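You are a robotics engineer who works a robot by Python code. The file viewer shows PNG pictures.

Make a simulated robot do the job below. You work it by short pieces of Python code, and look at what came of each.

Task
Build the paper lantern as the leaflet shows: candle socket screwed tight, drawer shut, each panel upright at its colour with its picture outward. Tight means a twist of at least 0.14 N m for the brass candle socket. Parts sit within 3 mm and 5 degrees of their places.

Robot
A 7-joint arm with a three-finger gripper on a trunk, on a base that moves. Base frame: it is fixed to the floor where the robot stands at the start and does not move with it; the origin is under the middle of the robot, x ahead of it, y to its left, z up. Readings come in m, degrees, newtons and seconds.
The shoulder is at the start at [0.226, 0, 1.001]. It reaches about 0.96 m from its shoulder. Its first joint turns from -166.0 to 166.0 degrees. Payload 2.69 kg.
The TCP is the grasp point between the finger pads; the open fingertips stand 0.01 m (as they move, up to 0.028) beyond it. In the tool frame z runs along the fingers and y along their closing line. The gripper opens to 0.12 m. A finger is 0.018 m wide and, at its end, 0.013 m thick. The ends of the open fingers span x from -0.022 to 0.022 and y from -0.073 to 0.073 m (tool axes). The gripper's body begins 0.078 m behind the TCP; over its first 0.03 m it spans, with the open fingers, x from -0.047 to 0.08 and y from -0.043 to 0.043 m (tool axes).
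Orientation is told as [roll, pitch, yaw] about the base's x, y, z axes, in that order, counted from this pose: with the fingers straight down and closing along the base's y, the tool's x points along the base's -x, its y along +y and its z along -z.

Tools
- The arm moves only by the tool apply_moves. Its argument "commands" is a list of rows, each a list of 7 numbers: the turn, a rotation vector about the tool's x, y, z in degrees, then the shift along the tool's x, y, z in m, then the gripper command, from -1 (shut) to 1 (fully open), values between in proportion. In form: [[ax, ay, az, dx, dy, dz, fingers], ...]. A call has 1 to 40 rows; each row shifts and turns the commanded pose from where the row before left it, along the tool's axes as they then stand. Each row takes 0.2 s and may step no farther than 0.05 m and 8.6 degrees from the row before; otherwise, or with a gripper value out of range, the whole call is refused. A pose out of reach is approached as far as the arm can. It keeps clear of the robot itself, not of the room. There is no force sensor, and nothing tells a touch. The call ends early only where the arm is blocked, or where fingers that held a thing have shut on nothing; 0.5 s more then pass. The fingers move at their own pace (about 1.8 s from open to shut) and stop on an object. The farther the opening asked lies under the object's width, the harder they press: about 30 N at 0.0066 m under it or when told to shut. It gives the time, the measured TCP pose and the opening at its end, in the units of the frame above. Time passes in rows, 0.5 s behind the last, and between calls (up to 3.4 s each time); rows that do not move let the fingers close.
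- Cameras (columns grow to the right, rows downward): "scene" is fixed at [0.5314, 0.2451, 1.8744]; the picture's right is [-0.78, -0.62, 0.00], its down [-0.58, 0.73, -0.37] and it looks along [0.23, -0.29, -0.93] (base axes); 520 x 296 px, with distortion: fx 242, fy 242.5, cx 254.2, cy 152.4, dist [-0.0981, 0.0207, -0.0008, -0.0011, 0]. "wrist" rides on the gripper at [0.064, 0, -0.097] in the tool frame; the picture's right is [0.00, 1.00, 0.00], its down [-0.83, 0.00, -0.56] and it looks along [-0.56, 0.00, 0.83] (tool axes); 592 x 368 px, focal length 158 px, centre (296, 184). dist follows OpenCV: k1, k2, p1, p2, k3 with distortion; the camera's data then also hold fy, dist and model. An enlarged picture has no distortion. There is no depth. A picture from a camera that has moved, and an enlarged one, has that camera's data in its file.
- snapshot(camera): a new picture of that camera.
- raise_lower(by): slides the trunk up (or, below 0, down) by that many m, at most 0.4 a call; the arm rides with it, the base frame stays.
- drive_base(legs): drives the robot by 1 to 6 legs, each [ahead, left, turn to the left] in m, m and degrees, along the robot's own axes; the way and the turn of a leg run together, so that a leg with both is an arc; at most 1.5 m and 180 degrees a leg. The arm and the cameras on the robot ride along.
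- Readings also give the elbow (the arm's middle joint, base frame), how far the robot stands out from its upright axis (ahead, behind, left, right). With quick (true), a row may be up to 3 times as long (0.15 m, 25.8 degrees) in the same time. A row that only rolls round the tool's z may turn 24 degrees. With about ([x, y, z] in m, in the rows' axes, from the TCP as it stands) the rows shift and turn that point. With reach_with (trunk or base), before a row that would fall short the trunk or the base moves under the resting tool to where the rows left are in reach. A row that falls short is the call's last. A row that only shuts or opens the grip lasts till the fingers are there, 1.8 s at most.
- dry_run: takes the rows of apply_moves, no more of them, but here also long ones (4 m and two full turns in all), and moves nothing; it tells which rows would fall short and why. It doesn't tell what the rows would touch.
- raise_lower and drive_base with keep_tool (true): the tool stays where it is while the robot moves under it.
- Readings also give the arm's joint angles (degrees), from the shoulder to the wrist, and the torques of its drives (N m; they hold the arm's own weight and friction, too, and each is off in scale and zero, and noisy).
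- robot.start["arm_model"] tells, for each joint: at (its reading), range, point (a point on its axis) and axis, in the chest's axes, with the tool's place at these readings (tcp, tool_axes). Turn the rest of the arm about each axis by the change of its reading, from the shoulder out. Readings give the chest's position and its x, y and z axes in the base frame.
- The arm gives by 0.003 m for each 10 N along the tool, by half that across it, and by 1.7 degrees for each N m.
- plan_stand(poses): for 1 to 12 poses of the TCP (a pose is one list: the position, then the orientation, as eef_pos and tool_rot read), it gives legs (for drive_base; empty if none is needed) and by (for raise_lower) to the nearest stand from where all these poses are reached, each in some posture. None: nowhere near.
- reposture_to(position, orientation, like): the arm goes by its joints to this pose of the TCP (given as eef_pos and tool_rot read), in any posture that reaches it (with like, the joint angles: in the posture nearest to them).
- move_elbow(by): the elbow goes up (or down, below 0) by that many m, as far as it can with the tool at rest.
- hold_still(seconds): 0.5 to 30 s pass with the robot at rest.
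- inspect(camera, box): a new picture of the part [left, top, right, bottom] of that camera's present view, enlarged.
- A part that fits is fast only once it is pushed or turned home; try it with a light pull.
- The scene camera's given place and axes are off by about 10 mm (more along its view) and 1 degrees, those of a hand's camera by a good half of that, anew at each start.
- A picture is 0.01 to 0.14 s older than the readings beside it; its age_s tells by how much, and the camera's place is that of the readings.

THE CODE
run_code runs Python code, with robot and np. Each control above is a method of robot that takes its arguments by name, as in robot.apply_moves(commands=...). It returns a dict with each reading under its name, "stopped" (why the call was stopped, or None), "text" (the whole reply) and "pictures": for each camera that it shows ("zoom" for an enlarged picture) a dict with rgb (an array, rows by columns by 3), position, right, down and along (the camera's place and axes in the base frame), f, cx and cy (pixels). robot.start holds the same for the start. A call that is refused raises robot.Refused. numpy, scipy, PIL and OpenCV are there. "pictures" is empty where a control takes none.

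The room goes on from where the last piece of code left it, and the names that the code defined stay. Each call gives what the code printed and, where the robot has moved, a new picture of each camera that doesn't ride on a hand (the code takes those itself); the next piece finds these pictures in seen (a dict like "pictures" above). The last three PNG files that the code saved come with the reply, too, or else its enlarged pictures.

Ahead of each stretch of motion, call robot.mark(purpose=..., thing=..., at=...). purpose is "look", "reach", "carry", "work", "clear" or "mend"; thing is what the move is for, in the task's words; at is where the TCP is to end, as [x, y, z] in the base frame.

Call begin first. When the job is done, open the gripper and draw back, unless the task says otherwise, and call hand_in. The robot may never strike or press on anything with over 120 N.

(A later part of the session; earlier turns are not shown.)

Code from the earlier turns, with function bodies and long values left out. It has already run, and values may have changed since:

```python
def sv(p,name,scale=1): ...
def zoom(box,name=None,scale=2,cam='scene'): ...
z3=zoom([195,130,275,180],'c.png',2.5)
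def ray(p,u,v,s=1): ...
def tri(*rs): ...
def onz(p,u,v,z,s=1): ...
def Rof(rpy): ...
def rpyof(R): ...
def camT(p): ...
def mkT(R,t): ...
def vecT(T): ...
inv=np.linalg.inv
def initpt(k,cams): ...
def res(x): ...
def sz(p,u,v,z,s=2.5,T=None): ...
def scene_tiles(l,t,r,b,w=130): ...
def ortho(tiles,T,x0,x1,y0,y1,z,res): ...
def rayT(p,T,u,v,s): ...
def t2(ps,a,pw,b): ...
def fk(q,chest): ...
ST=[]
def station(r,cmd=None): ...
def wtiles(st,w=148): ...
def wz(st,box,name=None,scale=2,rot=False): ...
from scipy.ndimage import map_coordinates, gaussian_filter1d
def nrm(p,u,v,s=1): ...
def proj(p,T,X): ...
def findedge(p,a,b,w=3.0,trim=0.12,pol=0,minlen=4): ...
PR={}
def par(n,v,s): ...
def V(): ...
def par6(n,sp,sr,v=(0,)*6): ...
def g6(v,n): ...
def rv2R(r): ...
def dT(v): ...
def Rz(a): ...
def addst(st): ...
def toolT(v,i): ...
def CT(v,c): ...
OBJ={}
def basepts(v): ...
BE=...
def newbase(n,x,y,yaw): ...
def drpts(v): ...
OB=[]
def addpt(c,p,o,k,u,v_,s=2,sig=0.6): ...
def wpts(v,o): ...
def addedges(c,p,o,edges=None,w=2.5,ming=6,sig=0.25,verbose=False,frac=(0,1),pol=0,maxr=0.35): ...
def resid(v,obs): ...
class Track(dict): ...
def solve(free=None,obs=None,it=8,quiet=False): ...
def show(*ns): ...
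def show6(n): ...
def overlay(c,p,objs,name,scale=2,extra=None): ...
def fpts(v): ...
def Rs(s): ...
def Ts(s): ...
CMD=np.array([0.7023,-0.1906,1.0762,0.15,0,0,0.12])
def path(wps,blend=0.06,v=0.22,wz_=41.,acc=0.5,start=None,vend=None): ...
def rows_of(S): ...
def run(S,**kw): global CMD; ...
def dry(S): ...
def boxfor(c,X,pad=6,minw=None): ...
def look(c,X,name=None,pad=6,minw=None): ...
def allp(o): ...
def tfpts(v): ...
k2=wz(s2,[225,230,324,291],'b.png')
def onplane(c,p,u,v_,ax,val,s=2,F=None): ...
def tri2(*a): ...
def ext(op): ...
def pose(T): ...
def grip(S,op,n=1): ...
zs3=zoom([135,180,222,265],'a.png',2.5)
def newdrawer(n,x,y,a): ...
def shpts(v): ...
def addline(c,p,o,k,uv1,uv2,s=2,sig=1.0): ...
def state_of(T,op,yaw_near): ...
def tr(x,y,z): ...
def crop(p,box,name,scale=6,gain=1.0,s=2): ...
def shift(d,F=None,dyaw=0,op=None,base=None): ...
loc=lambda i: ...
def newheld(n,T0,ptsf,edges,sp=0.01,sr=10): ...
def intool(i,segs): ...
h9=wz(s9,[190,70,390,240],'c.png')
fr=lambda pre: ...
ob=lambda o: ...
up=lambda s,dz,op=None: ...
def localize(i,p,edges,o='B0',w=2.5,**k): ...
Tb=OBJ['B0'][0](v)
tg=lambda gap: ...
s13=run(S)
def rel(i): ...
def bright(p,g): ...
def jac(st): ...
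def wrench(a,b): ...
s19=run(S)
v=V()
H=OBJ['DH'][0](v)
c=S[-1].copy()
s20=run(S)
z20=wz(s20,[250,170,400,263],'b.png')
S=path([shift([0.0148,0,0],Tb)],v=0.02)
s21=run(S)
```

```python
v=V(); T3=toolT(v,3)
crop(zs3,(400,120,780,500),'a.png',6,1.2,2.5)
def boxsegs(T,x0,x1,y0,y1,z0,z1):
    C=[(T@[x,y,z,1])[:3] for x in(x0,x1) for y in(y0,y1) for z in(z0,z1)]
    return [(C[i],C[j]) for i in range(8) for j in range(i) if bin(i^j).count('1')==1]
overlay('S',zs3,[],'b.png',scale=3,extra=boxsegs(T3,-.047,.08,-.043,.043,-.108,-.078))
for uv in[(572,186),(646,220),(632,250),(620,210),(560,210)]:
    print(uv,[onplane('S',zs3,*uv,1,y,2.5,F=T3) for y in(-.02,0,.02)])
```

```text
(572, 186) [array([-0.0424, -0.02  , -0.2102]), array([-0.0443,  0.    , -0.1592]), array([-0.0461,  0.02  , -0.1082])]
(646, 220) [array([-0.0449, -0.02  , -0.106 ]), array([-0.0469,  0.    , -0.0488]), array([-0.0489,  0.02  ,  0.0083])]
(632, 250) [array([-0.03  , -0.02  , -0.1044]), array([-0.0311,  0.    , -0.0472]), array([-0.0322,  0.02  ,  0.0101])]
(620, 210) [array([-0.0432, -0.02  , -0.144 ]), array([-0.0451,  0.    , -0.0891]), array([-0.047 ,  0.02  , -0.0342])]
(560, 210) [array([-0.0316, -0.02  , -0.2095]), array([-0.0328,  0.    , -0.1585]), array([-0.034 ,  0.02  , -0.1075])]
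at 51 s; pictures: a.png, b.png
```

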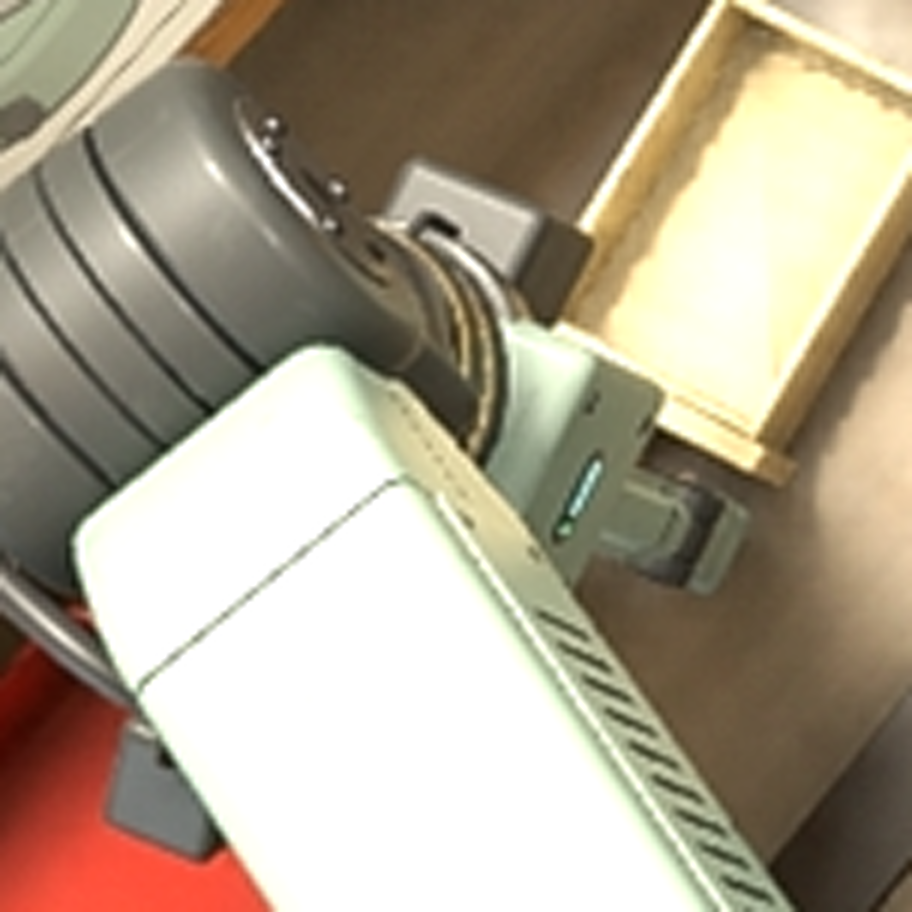

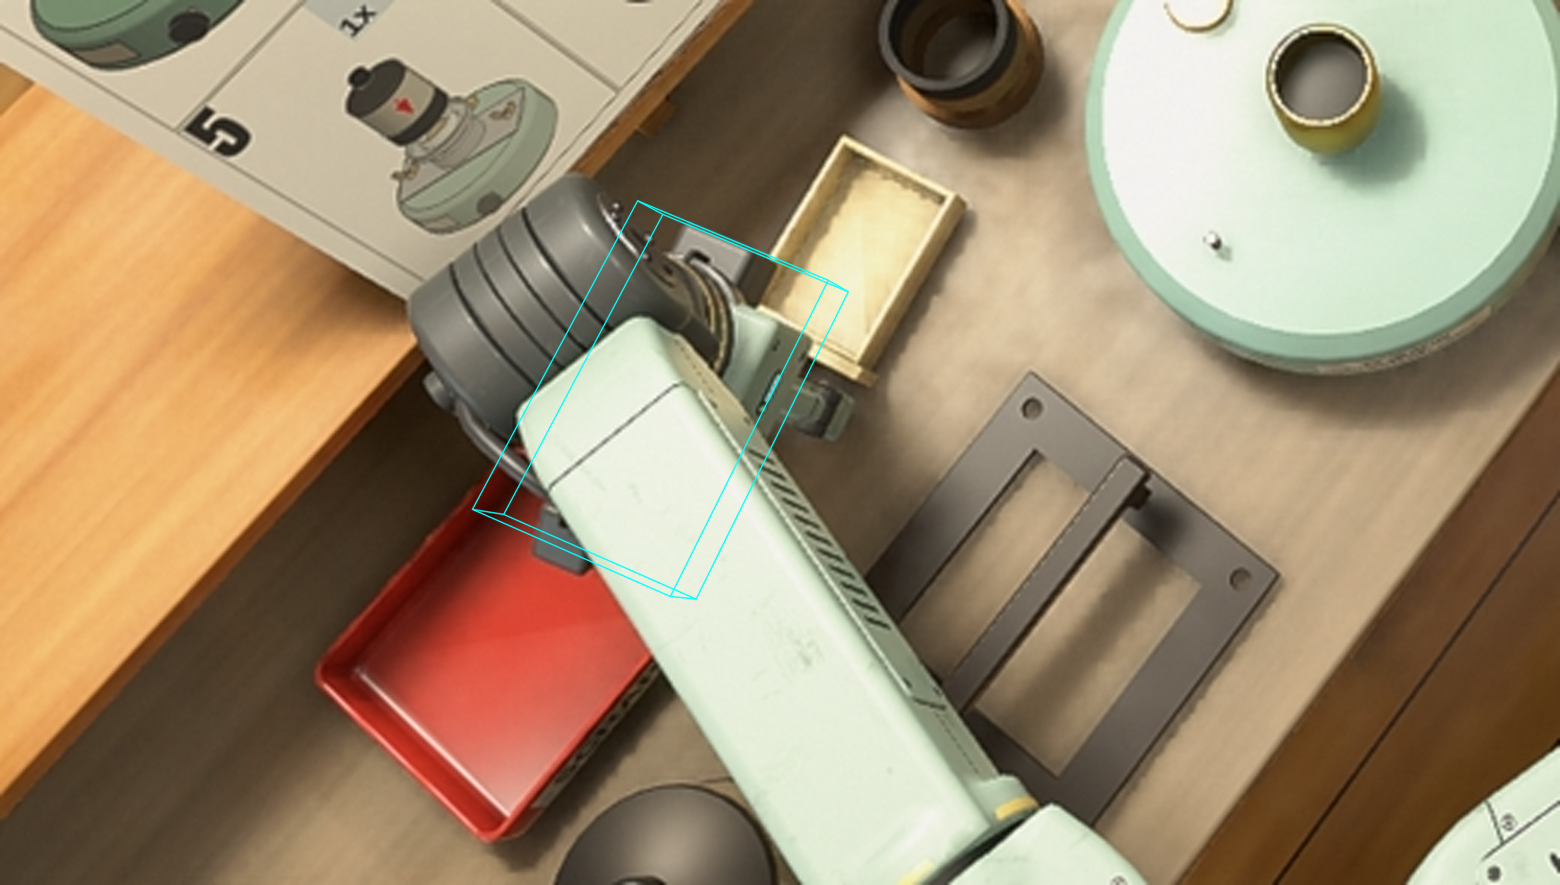

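```python
S=path([shift([-0.016,0,0.002],Tb),[0.60,-0.30,0.92,0,0,0,0.055],[0.70,-0.19,1.02,-5,0,0,0.064],[0.885,0.048,1.02,-17,0,0,0.064],[0.895,0.052,0.90,-20,0,0,0.064]],v=[0.06,0.2,0.22,0.22,0.16],blend=[0.008,0.05,0.06,0.035,0])
dry(S); print(S[::2])
robot.mark(purpose='reach',thing='candle socket',at=[0.9055,0.0435,0.812])
s22=run(S); sv(s22['w'],'a.png',2)
k22=look(22,np.array([[0.9055,0.0435,0.8]]),'b.png')
zs=look('S',np.array([[0.64,-0.28,0.81],[0.66,-0.28,0.81]]),'c.png')
```

```text
20 rows: every row is in reach
[[  0.6004  -0.3112   0.8146   1.668   -0.4003   0.1117   0.046 ]
 [  0.5867  -0.3101   0.8316   1.4268  -0.3424   0.0955   0.0473]
 [  0.6008  -0.2981   0.9041   0.1291  -0.0762   0.0213   0.0536]
 [  0.6407  -0.2553   0.9607  -2.0339   0.       0.       0.0587]
 [  0.6886  -0.2018   1.0047  -4.4865   0.       0.       0.0626]
 [  0.7404  -0.138    1.02    -7.6225   0.       0.       0.064 ]
 [  0.7922  -0.0714   1.02   -10.9792   0.       0.       0.064 ]
 [  0.8439  -0.0048   1.02   -14.3359   0.       0.       0.064 ]
 [  0.8862   0.0478   0.9968 -17.5338   0.       0.       0.064 ]
 [  0.892    0.0508   0.9356 -19.1106   0.       0.       0.064 ]
 [  0.895    0.052    0.9    -20.       0.       0.       0.064 ]]
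st 22 t 55.1 stop None pos [0.8971, 0.0524, 0.9015] rot [-0.3, -0.1, -20.0] | cam-> [0.8958 0.0514 0.9017] [ -0.26  -0.12 -19.73] open 0.0625
   q [-54.1, 101.9, 79.0, 104.6, 75.4, 97.2, 147.5] tau [-1.4, 16.88, -11.87, -1.75, 0.0, 0.04, -0.08] elbow [0.6512, 0.3161, 1.0838] trunk 0.035
   cmd [  0.895   0.052   0.9   -20.      0.      0.      0.064]
at 55 s; pictures: scene, a.png, b.png, c.png
```

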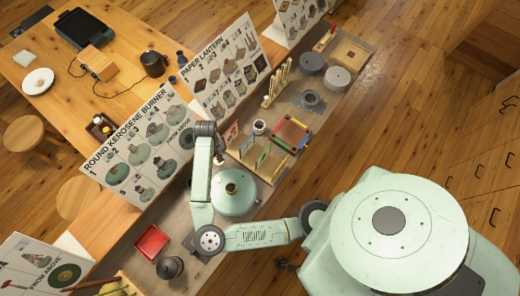

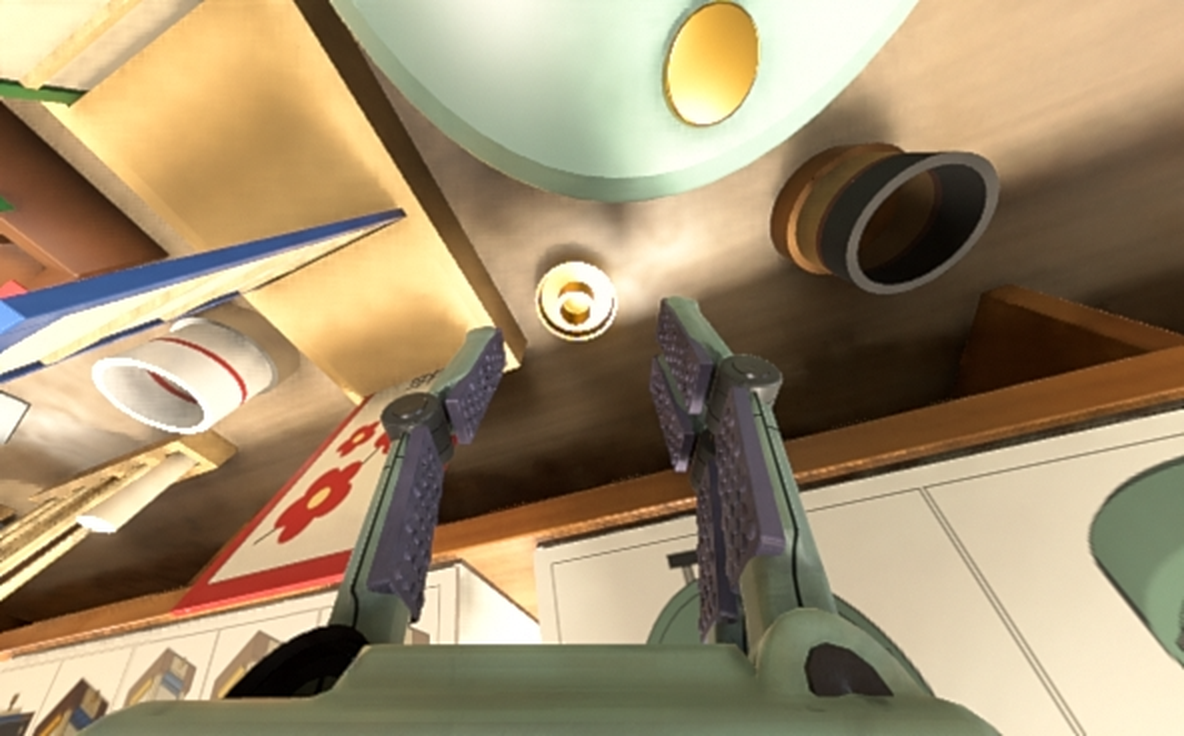

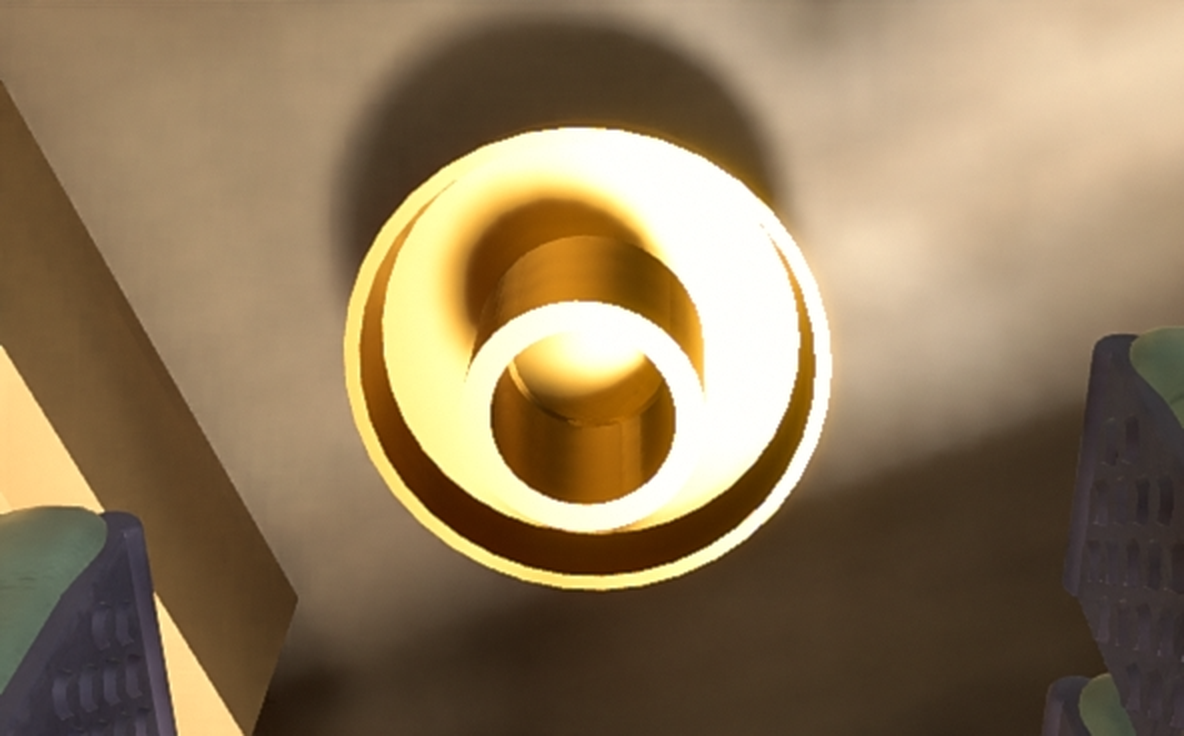

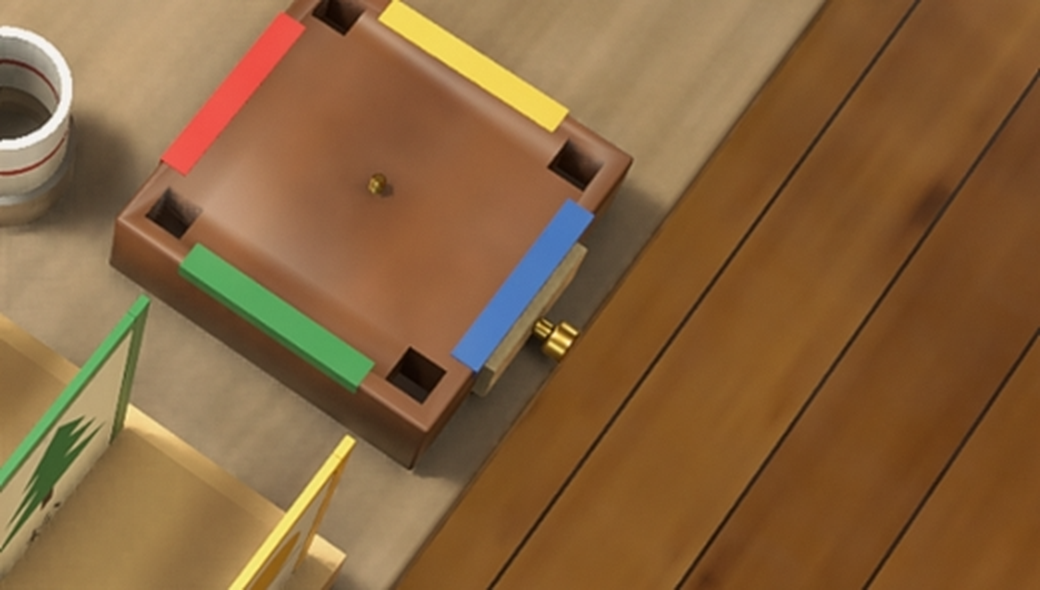

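```python
CIRC={}  # obj -> {name:(centre key, radius param)}
def circpts(v,o,name,th):
    To=OBJ[o][0](v); ck,rk=CIRC[o][name]; c=OBJ[o][1](v)[ck]
    return (c+v[rk]*np.c_[np.cos(th),np.sin(th),0*th])@To[:3,:3].T+To[:3,3]
def circres(v,T,P,q):
    To=OBJ[q['o']][0](v); ck,rk=CIRC[q['o']][q['cn']]; c=P[ck]; n=To[:3,2]
    d=np.c_[q['m'],np.ones(len(q['m']))]@T[:3,:3].T; t=((c-T[:3,3])@n)/(d@n); X=T[:3,3]+d*t[:,None]
    return (np.linalg.norm(X-c,axis=1)-v[rk])*q['sc']
def addcirc(c,p,o,name,w=3,arc=None,sig=0.5,n=24,ming=8,pol=0,mask=None):
    """arc: list of (a0,a1) degrees counted from the direction toward the camera"""
    v=V();T=CT(v,c);To=OBJ[o][0](v); ck,rk=CIRC[o][name]; cc=wpts(v,o)[ck]
    dc=To[:3,:3].T@(T[:3,3]-cc); a0=np.arctan2(dc[1],dc[0]); arc=arc or [(0,352)]
    th=np.concatenate([a0+np.radians(np.linspace(a,b,max(3,int(n*(b-a)/360)+1))) for a,b in arc])
    X=circpts(v,o,name,th); uv,_=proj(p,T,X); uv2,_=proj(p,T,circpts(v,o,name,th+1e-3)); uv3,_=proj(p,T,cc+(X-cc)*(1+1e-4/v[rk]))
    t=uv2-uv;t/=np.linalg.norm(t,axis=1)[:,None]; nn=np.c_[-t[:,1],t[:,0]]; sc=((uv3-uv)*nn).sum(1)/1e-4; nn*=np.sign(sc)[:,None]; sc=np.abs(sc)/p['f']
    im=np.asarray(p['rgb']).astype(float); H,W=im.shape[:2]; ds=np.arange(-w-2,w+2.01,0.25); ms=[];ss=[]
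    for k in range(len(th)):
        if not(w+3<uv[k,0]<W-w-4 and w+3<uv[k,1]<H-w-4): continue
        Q=uv[k]+ds[None,:,None]*nn[k]+np.arange(-2,2.1)[:,None,None]*t[k]
        pr=np.stack([map_coordinates(im[...,ch],[Q[...,1],Q[...,0]],order=1) for ch in range(3)],-1).mean(0)
        g=gaussian_filter1d(pr,2.5,axis=0,order=1)*4; G=np.linalg.norm(g,axis=1) if pol==0 else np.maximum(pol*g.sum(1)/1.732,0)
        G[np.abs(ds)>w]=0; j=G.argmax()
        if G[j]<ming or abs(ds[j])>=w: continue
        den=G[j-1]-2*G[j]+G[j+1]; e=0.5*(G[j-1]-G[j+1])/den if den<0 else 0
        ms.append(nrm(p,*(uv[k]+(ds[j]+.25*e)*nn[k]))); ss.append(sc[k])
    OB[:]=[q for q in OB if not(q['p']==id(p) and q['o']==o and q.get('cn')==name)]
    if len(ms)>=3: OB.append(dict(c=c,o=o,k=(ck,),cn=name,m=np.array(ms),sc=np.array(ss),sg=sig/p['f'],p=id(p),fn=circres))
    return len(ms)
def csegs(o,names=None):
    v=V(); out=[]
    for n in names or CIRC[o]:
        X=circpts(v,o,n,np.linspace(0,2*np.pi,49)); out+=list(zip(X[:-1:2],X[1::2]))
    return out
for n,val,s in [('kR',.026,.002),('kRi',.0245,.002),('kc',.0115,.002),('kci',.009,.002),('kH0',.010,.004),('kH1',.019,.004),('kH2',.033,.004),('kHf',.012,.004),('kHc',.014,.004)]: par(n,val,s)
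kpts=lambda v:{k:np.array([0,0,v[k]]) for k in('kH0','kH1','kH2','kHf','kHc')}
KC={'rimo':('kH1','kR'),'rimi':('kH1','kRi'),'cupo':('kH2','kc'),'cupi':('kH2','kci'),'dishb':('kH0','kR'),'floor':('kHf','kRi'),'cupf':('kHc','kci')}
par('Kx',.9055,.02);par('Ky',.0435,.02); OBJ['K']=(lambda v:tr(v['Kx'],v['Ky'],v['zt']),kpts,[]); CIRC['K']=KC
addpt('S',z3,'K','kH2',410,430,2.5,1.5);addpt(2,k2,'K','kH2',570,431,2,1.5);addpt(22,k22,'K','kH2',584,416,2,1.5)
addpt('S',z3,'K','kH1',413,441,2.5,1.5);addpt(2,k2,'K','kH1',577,374,2,1.5);addpt(22,k22,'K','kH1',588,366,2,1.5)
fK=lambda n:n[0] in 'kK' or n.startswith('s22_')
solve(fK,ob('K'))
for w in(4,2):
    print([addcirc(2,k2,'K',n,w=min(w,2.5),arc=a) for n,a in(('cupi',None),('cupo',[(110,250)]),('rimo',[(95,140),(220,265)]),('rimi',[(-70,70)]),('dishb',[(-60,60)]))],
      [addcirc(22,k22,'K',n,w=w,arc=a,pol=pl) for n,a,pl in(('cupi',[(70,290)],1),('cupo',[(-70,70)],-1),('rimo',[(90,270)],-1),('rimi',[(90,270)],1),('floor',[(90,150),(210,270)],-1))],
      [addcirc('S',z3,'K',n,w=2,arc=a,pol=pl) for n,a,pl in(('rimo',None,-1),)])
    solve(fK,ob('K'))
show('Kx','Ky','kR','kRi','kc','kci','kH0','kH1','kH2','kHf')
overlay(22,k22,[],'a.png',extra=csegs('K')); overlay(2,k2,[],'b.png',extra=csegs('K'))
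v=V(); Kp=np.array([v['Kx'],v['Ky'],0])
print('tank edge',[onplane(22,s22['w'],*uv,2,0.835)-Kp for uv in[(540,188),(600,201),(680,194),(760,157)]])
print('rack side',[onplane(22,s22['w'],*uv,2,0.7795)-Kp for uv in[(526,344),(400,130)]])
print('shelf',[onplane(22,s22['w'],*uv,2,0.8937) for uv in[(440,523),(690,461)]])
print(tri2((22,s22['w'],(711,64),2),(2,k2,(168,352),2)))
```

```text
rms 0.31 n 12 last step 1.83e-06
[24, 4, 6, 8, 7] [11, 8, 12, 13, 0] [24]
rms 0.80 n 129 last step 0.0287
[24, 10, 5, 7, 7] [15, 10, 13, 13, 0] [24]
rms 0.58 n 140 last step 0.000164
Kx=0.9059(0.0001)  Ky=0.0435(0.0001)  kR=0.0260(0.0000)  kRi=0.0243(0.0000)  kc=0.0125(0.0000)  kci=0.0094(0.0000)  kH0=0.0105(0.0001)  kH1=0.0201(0.0001)  kH2=0.0320(0.0001)  kHf=0.0120(0.0040)
tank edge [array([-0.0671,  0.0111,  0.835 ]), array([-0.0538,  0.0337,  0.835 ]), array([-0.0447,  0.0673,  0.835 ]), array([-0.0469,  0.1007,  0.835 ])]
rack side [array([ 0.025 , -0.0514,  0.7795]), array([-0.1159, -0.0568,  0.7795])]
shelf [array([ 0.9649, -0.0548,  0.8937]), array([0.9603, 0.0826, 0.8937])]
(array([0.8259, 0.1227, 0.8548]), array([0.0004, 0.0004]))
at 55 s; pictures: a.png, b.png
```

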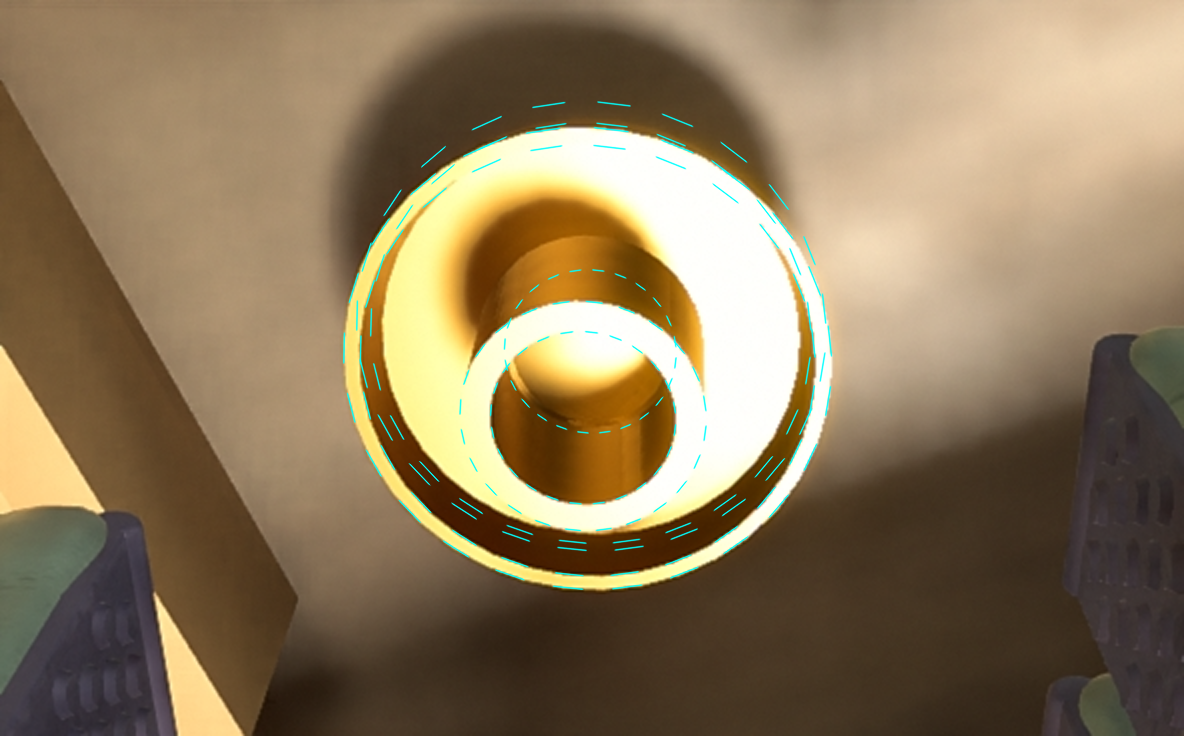

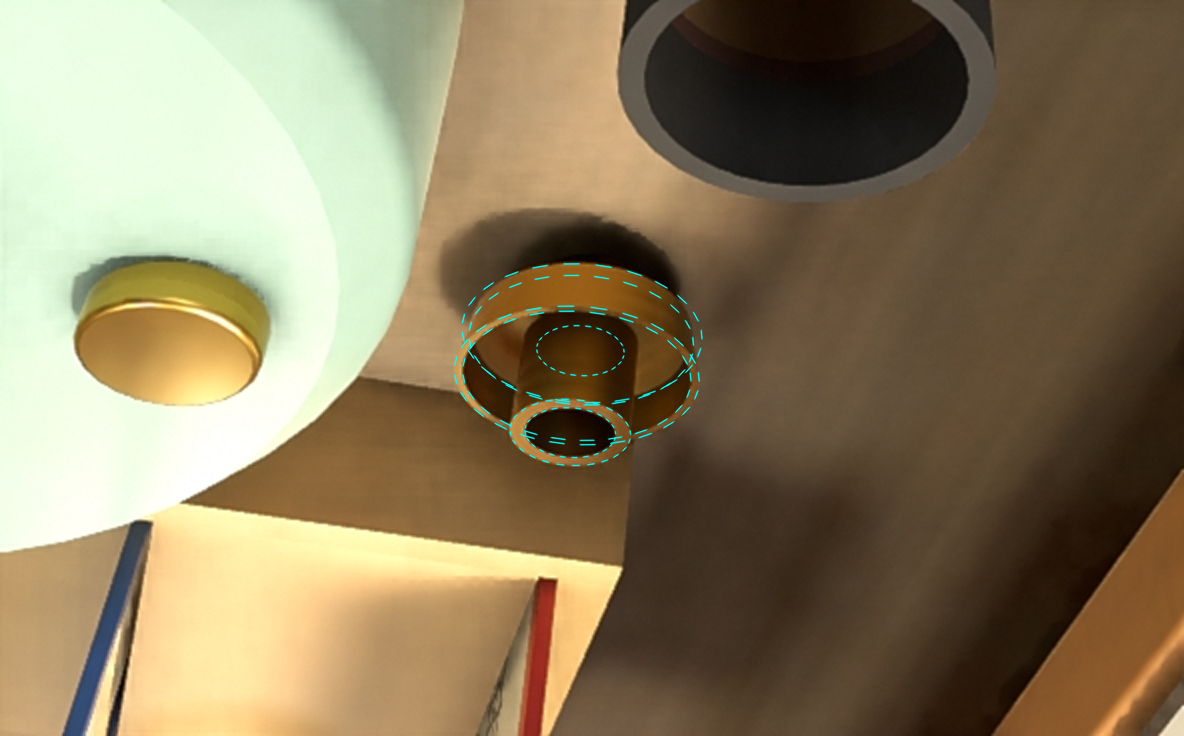

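```python
def err(i): 
    st=ST[i]; d=state_of(toolT(V(),i),0,st['cmd'][3])-st['cmd']; d[6]=0; return d
er=err(22); print(er)
e=np.array([v['Kx'],v['Ky'],0.8293,-20,0,0,0.042])-er
S=path([up(e,0.035,0.046),e],v=[0.1,0.06],blend=0.015)
s23=run(S); sv(s23['w'],'a.png',2)
k23=look(23,np.array([[0.9055,0.0435,0.8]])); overlay(23,k23,[],'b.png',extra=csegs('K',['rimo','cupo','cupi']))
```

```text
[ 0.0016  0.0002  0.0014  0.0856 -0.3035  0.0051  0.    ]
st 23 t 56.8 stop None pos [0.9039, 0.0419, 0.8305] rot [0.3, 0.2, -20.1] | cam-> [0.9036 0.0432 0.8291] [  0.22   0.06 -19.78] open 0.0412
   q [-52.3, 97.2, 86.1, 106.1, 82.2, 92.1, 146.0] tau [-1.01, 16.28, -11.81, -1.22, 0.03, 0.22, -0.14] elbow [0.6629, 0.3112, 1.0495] trunk 0.035
   cmd [  0.9043   0.0432   0.8279 -20.0856   0.3035  -0.0051   0.042 ]
at 57 s; pictures: scene, a.png, b.png
```

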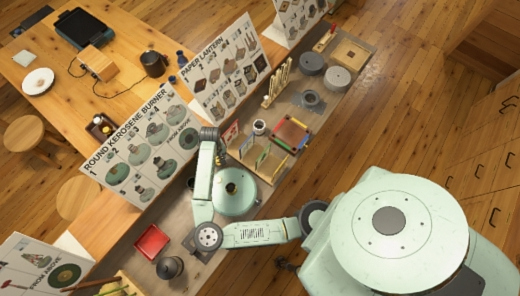

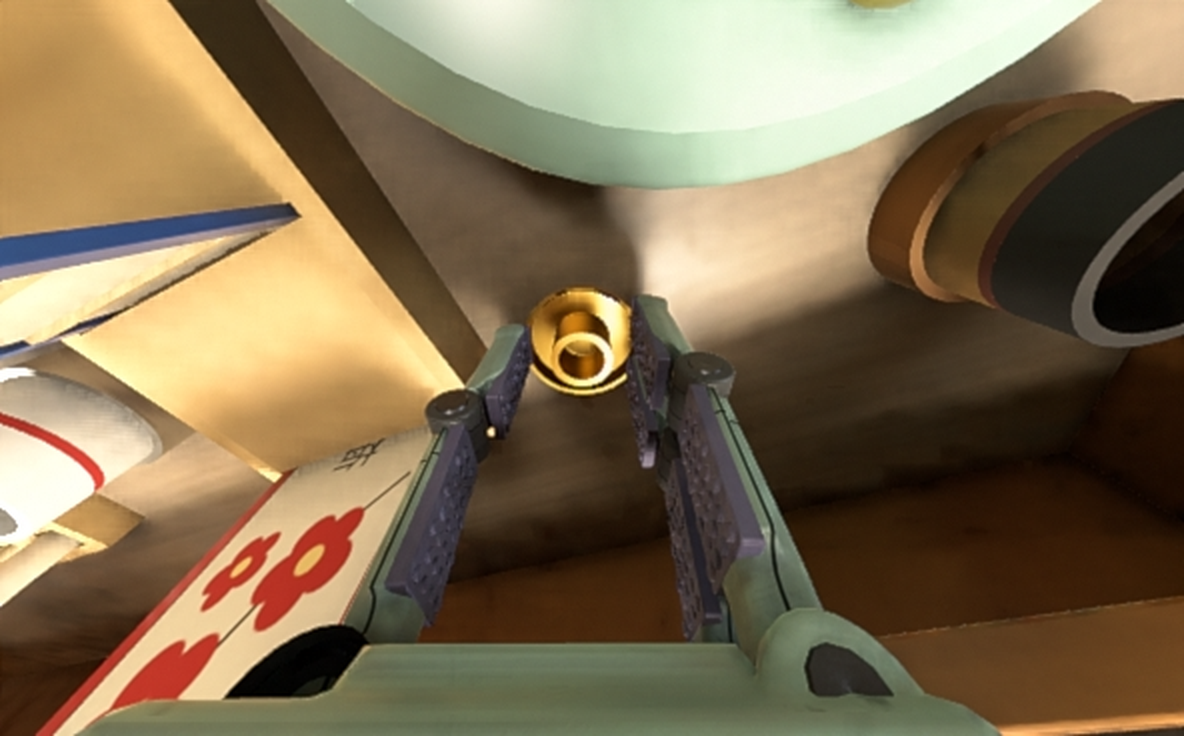

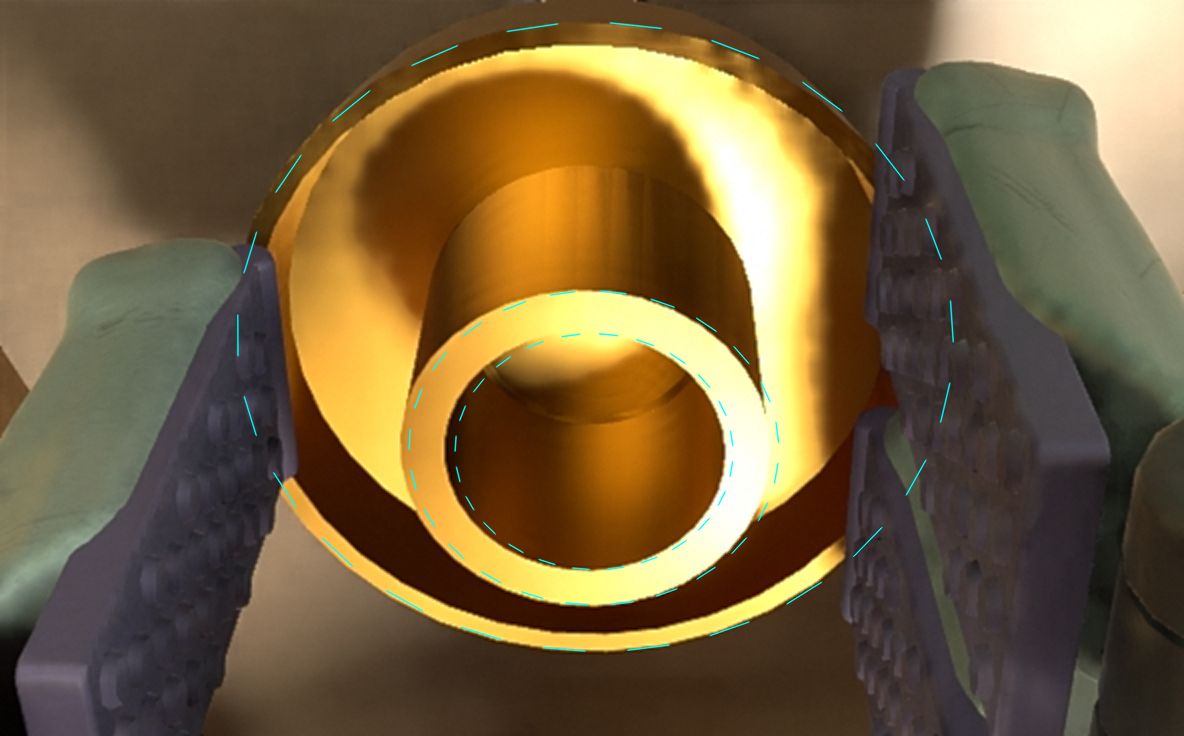

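```python
kcs=(('cupi',[(50,310)],1),('cupo',[(-70,70),(130,200)],-1),('rimo',[(135,225)],-1),('rimi',[(135,225)],1))
for w in(7,2):
    print([addcirc(23,k23,'K',n,w=w,arc=a,pol=pl) for n,a,pl in kcs]); solve(lambda n:fK(n) or n.startswith('s23_'),ob('K'))
v=V(); o=(inv(toolT(v,23))@np.r_[wpts(v,'K')['kH2'],1])[:3]; print('cup top in tool',o,err(23)); show('Kx','Ky','kR','kc','kci','kH1','kH2')
d=toolT(v,23)[:3,:3]@[o[0],o[1],0]; print(d)
S=path([shift(d*1.35,op=0.034)],v=0.01); S=grip(S,0.019)
s24=run(S)
k24=wz(s24,[240,143,339,204])
newheld('KH',inv(toolT(v,23))@tr(v['Kx']-d[0],v['Ky']-d[1],v['zt']),kpts,[],0.003,2); CIRC['KH']=KC
overlay('T',k24,[],'b.png',extra=csegs('KH',['rimo','cupo','cupi']))
```

```text
[18, 15, 7, 7]
rms 0.57 n 187 last step 8.98e-05
[18, 15, 7, 7]
rms 0.57 n 187 last step 9.41e-05
cup top in tool [-0.0017  0.0009  0.0179] [-0.0002 -0.0002  0.0016  0.082  -0.1063  0.0613  0.    ]
Kx=0.9059(0.0001)  Ky=0.0434(0.0001)  kR=0.0260(0.0000)  kc=0.0125(0.0000)  kci=0.0094(0.0000)  kH1=0.0200(0.0001)  kH2=0.0320(0.0001)
[ 0.0019  0.0003 -0.    ]
st 24 t 58.0 stop None pos [0.9069, 0.0447, 0.8297] rot [0.1, 0.0, -20.1] | cam-> [0.9058 0.0452 0.8312] [  0.13   0.02 -19.91] open 0.025
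   q [-52.3, 97.1, 86.0, 105.5, 82.2, 92.0, 146.6] tau [-0.93, 15.45, -10.87, -0.96, 0.08, 0.21, -0.17] elbow [0.6646, 0.3101, 1.0502] trunk 0.035
   cmd [  0.9068   0.0436   0.8279 -20.0856   0.3035  -0.0051   0.019 ]
at 58 s; pictures: scene, b.png
```

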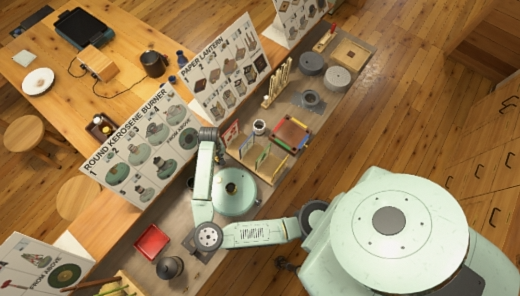

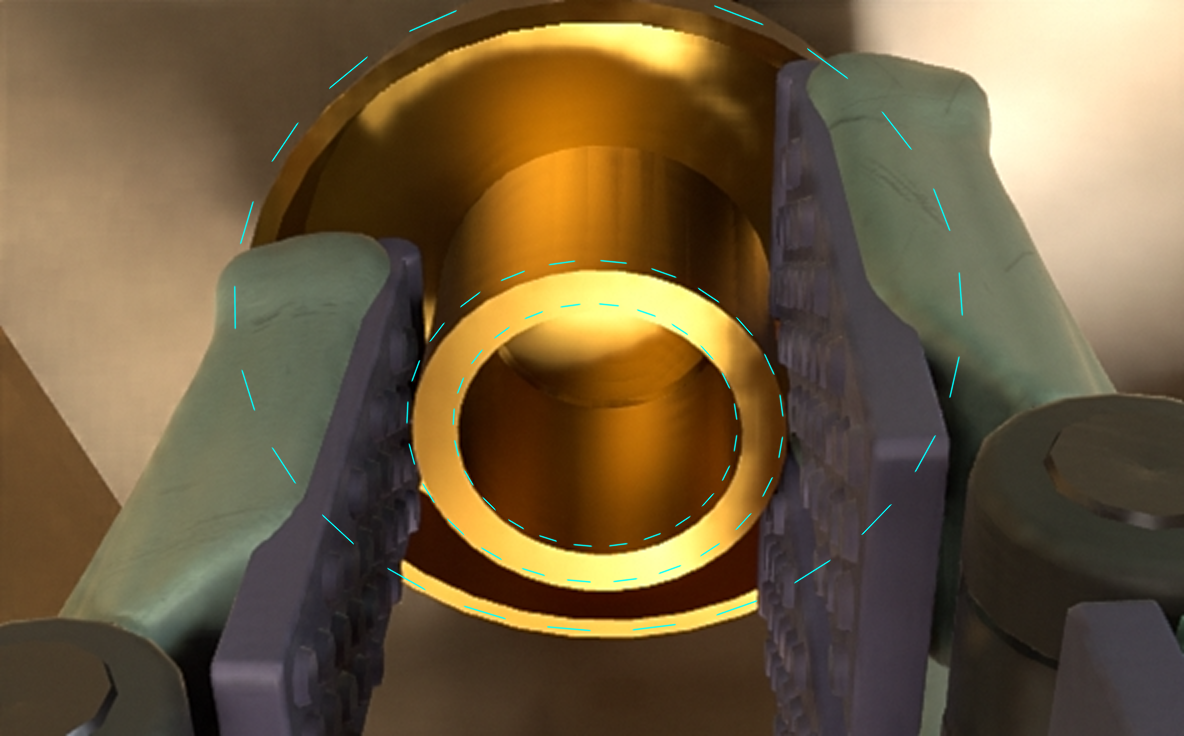

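```python
kch=(('cupi',[(50,310)],1),('cupo',[(-60,60),(135,225)],-1),('rimo',[(158,202)],-1),('rimi',[(158,202)],1))
def fitKH(p,w0=7):
    OB[:]=[q for q in OB if q['o']!='KH']
    for w in(w0,2):
        n=[addcirc('T',p,'KH',n,w=w,arc=a,pol=pl,n=36) for n,a,pl in kch]; solve(fr('KH_'),ob('KH'),quiet=w>2)
    T=OBJ['KH'][0](V()); print(n,'socket bottom in tool',T[:3,3],'axis',T[:3,2],'cup top',wpts(V(),'KH')['kH2']); return T
KH=fitKH(k24)
v=V(); Tb=OBJ['B0'][0](v); bx,by,bz=Tb[:3,3]
S=path([[0.903,0.047,0.90,-20,0.2,0,.019],[0.885,0.05,1.035,-8,0,0,.019],[0.745,-0.21,1.035,165,0,0,.019],[bx,by,0.96,228,0,0,.019],[bx,by,0.90,243,0,0,.019]],v=[0.12,0.2,0.22,0.2,0.1],blend=[0.02,0.04,0.05,0.025,0],wz_=42.5)
dry(S); print(S[::3])
robot.mark(purpose='carry',thing='candle socket',at=[float(bx),float(by),0.883])
assert len(S)<=41
s25=run(S); sv(s25['w'],'a.png',2); print(s25['r']['text'])
k25=wz(s25,[240,143,339,204]); KH=fitKH(k25)
b25=look(25,allp('B0')); overlay(25,b25,['B0'],'b.png')
```

```text
rms 0.30 n 60 last step 3.75e-07
[27, 23, 5, 5] socket bottom in tool [-0.0005  0.0002  0.0497] axis [-0.001   0.0045 -1.    ] cup top [-0.0006  0.0003  0.0176]
38 rows: every row is in reach
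[[  0.9068   0.0436   0.8279 -20.0856   0.3035  -0.0051   0.019 ]
 [  0.9038   0.0463   0.8848 -19.9929   0.2218  -0.0011   0.019 ]
 [  0.8904   0.0491   0.9945 -11.5959   0.0599   0.       0.019 ]
 [  0.8684   0.0191   1.0348  12.5685   0.0002   0.       0.019 ]
 [  0.8479  -0.0189   1.035   37.8124   0.       0.       0.019 ]
 [  0.8275  -0.0568   1.035   63.0563   0.       0.       0.019 ]
 [  0.8071  -0.0947   1.035   88.3002   0.       0.       0.019 ]
 [  0.7866  -0.1327   1.035  113.5441   0.       0.       0.019 ]
 [  0.7662  -0.1706   1.0349 138.788    0.       0.       0.019 ]
 [  0.7485  -0.2055   1.0267 164.032    0.       0.       0.019 ]
 [  0.735   -0.2359   1.0058 189.2759   0.       0.       0.019 ]
 [  0.7244  -0.2631   0.976  214.5198   0.       0.       0.019 ]
 [  0.7188  -0.2775   0.9262 236.4545   0.       0.       0.019 ]]
st 25 t 66.1 stop None pos [0.7192, -0.2789, 0.9013] rot [0.3, -0.1, -117.2] | cam-> [ 0.7192 -0.2791  0.9006] [   0.3    -0.05 -116.85] open 0.025
   q [-11.3, 110.4, 82.7, 111.4, 68.7, 89.0, -163.9] tau [-0.09, 14.63, -11.49, -3.4, 0.02, 0.06, -0.12] elbow [0.754, 0.0815, 1.13] trunk 0.035
   cmd [  0.7188  -0.2775   0.9    243.       0.       0.       0.019 ]
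t: 66.1
eef_pos: [0.7192, -0.2789, 0.9013]
tool_rot: [0.3, -0.1, -117.2]
opening: 0.025
joint angles: [-11.3, 110.4, 82.7, 111.4, 68.7, 89.0, -163.9]
joint torques: [-0.09, 14.63, -11.49, -3.4, 0.02, 0.06, -0.12]
elbow: [0.754, 0.0815, 1.13]
joints allow a turn about the tool's z of: [340.0, -10.0]
trunk travel left (down, up): [-0.578, 0.035]
robot x, y, heading: [0.1948, 0.0485, 0.1]
stands out: [0.63, 0.306, 0.306, 0.378]
chest position: [0.3187, 0.0487, 1.0005]
chest axes: [[1.0, 0.0023, 0.0], [-0.0023, 1.0, 0.0], [0.0, 0.0, 1.0]]
rms 0.34 n 24 last step 5.15e-07
[9, 10, 0, 5] socket bottom in tool [-0.001   0.0002  0.0502] axis [ 0.0063  0.0012 -1.    ] cup top [-0.0008  0.0002  0.0181]
at 66 s; pictures: scene, a.png, b.png
```

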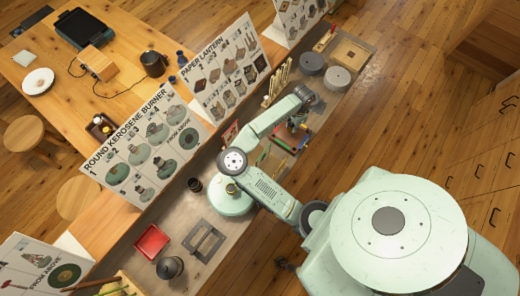

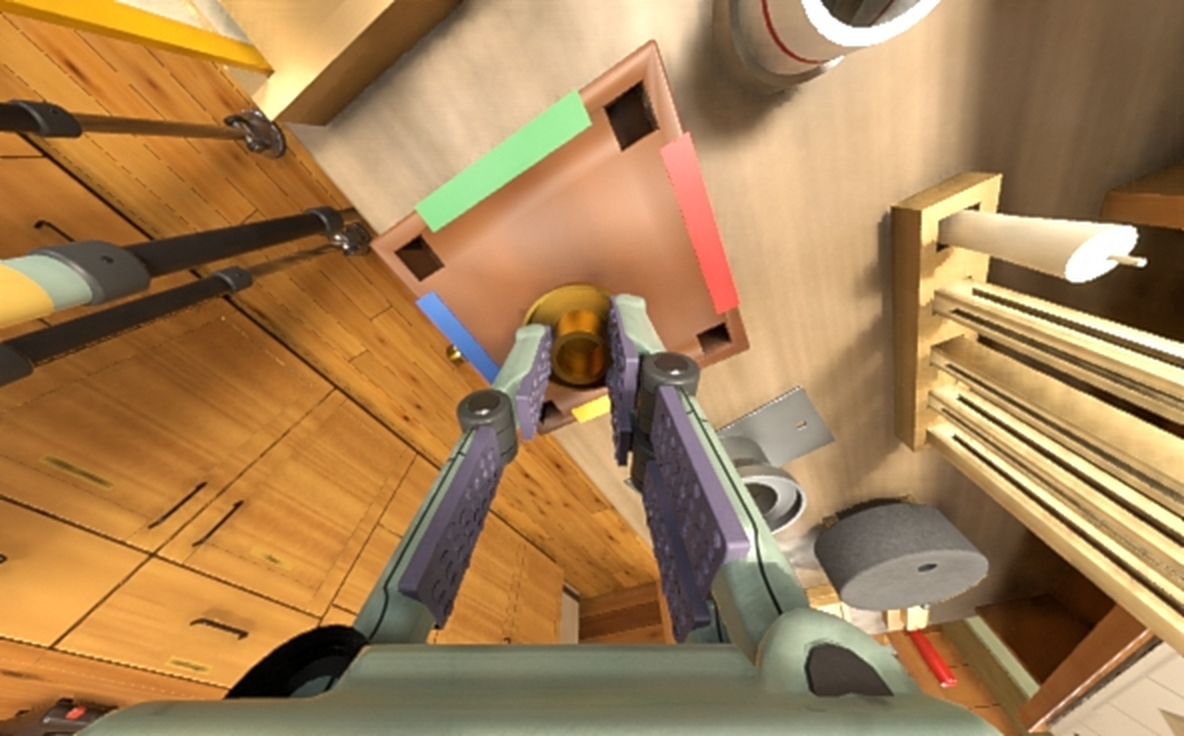

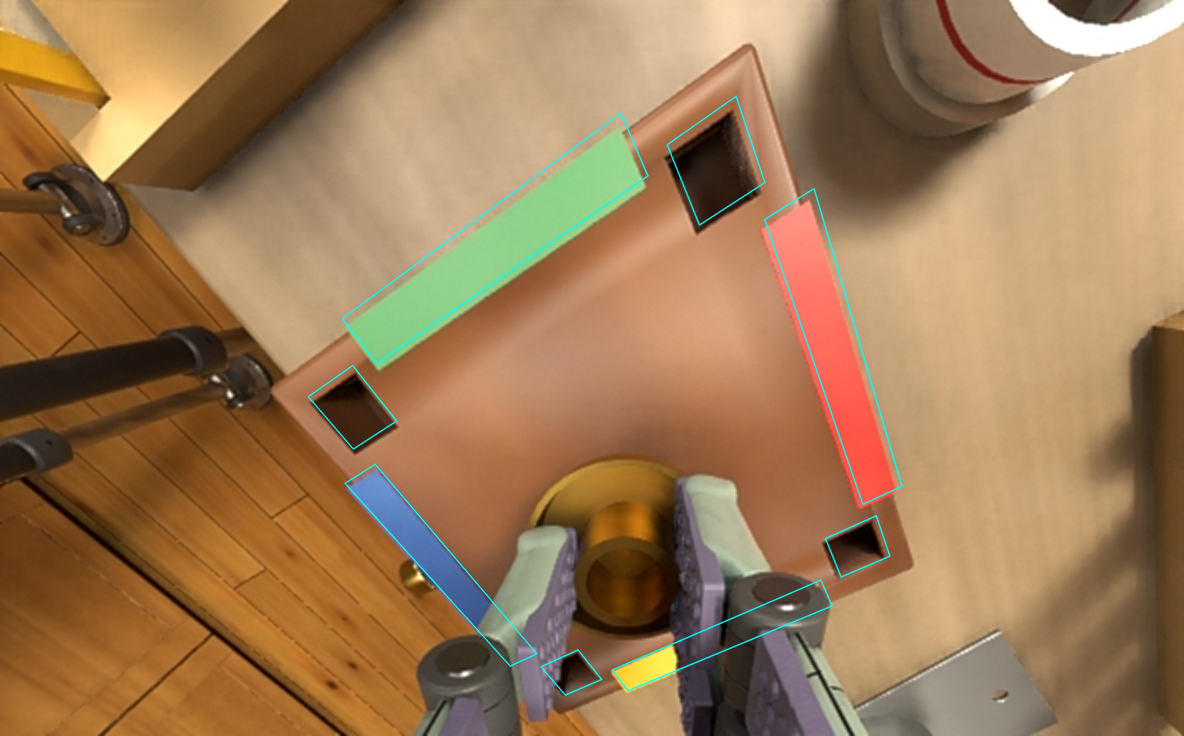

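```python
print({k:(x if k!='rgb' else x.shape) for k,x in b25.items()},boxfor(25,allp('B0')))
overlay(25,s25['w'],['B0'],'a.png')
for n,uv in {'go-':(618,128),'gi-':(646,186),'gi+':(380,369),'go+':(346,327),'ro+':(808,199),'ri+':(762,230),'ri-':(860,506),'ro-':(897,489),'bo-':(349,487),'bi-':(377,470),'yo-':(629,690),'yi-':(612,671)}.items(): addpt(25,b25,'B0',n,*uv,2,1)
sav={k:list(x) for k,x in PR.items()}
for i in range(6): PR[f's25_{i}'][2]*=30
solve(loc(25),[q for q in OB if q['c']==25]); show6('s25_')
e25=[e for e in BE if e[0][0] in 'gr' or e[0][:2] in('h0','h1','h3')]+[('bo-','bo+',(0,.65)),('bi+','bi-',(.45,1)),('bi-','bo-'),('yi-','yo-'),('yo-','yo+',(0,.25))]
localize(25,b25,e25); show6('s25_'); overlay(25,b25,['B0'],'b.png')
```

```text
{'position': array([ 0.7477, -0.2217,  0.9975]), 'right': array([ 0.8922, -0.4516,  0.0053]), 'down': array([-0.378 , -0.74  ,  0.5564]), 'along': array([-0.2474, -0.4984, -0.8309]), 'f': 267.8, 'cx': 323.1, 'cy': 299.9, 'age_s': 0.039, 'rgb': (368, 592, 3), 'st': 25} [105, 7, 455, 224]
rms 0.45 n 24 last step 1.17e-06
s25_ [ 2.09 -0.   -1.76] [-0.12 -0.01  0.16] sd [0.75 0.76 0.43] [0.45 0.5  0.13]
rms 0.74 n 74 last step 0.00192
edges 25 tool (array([ 0.7204, -0.2773,  0.9019]), array([   0.44,   -0.02, -117.05]))
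s25_ [ 2.04  0.28 -1.  ] [-0.14  0.07 -0.05] sd [0.19 0.17 0.1 ] [0.1  0.13 0.03]
at 66 s; pictures: a.png, b.png
```

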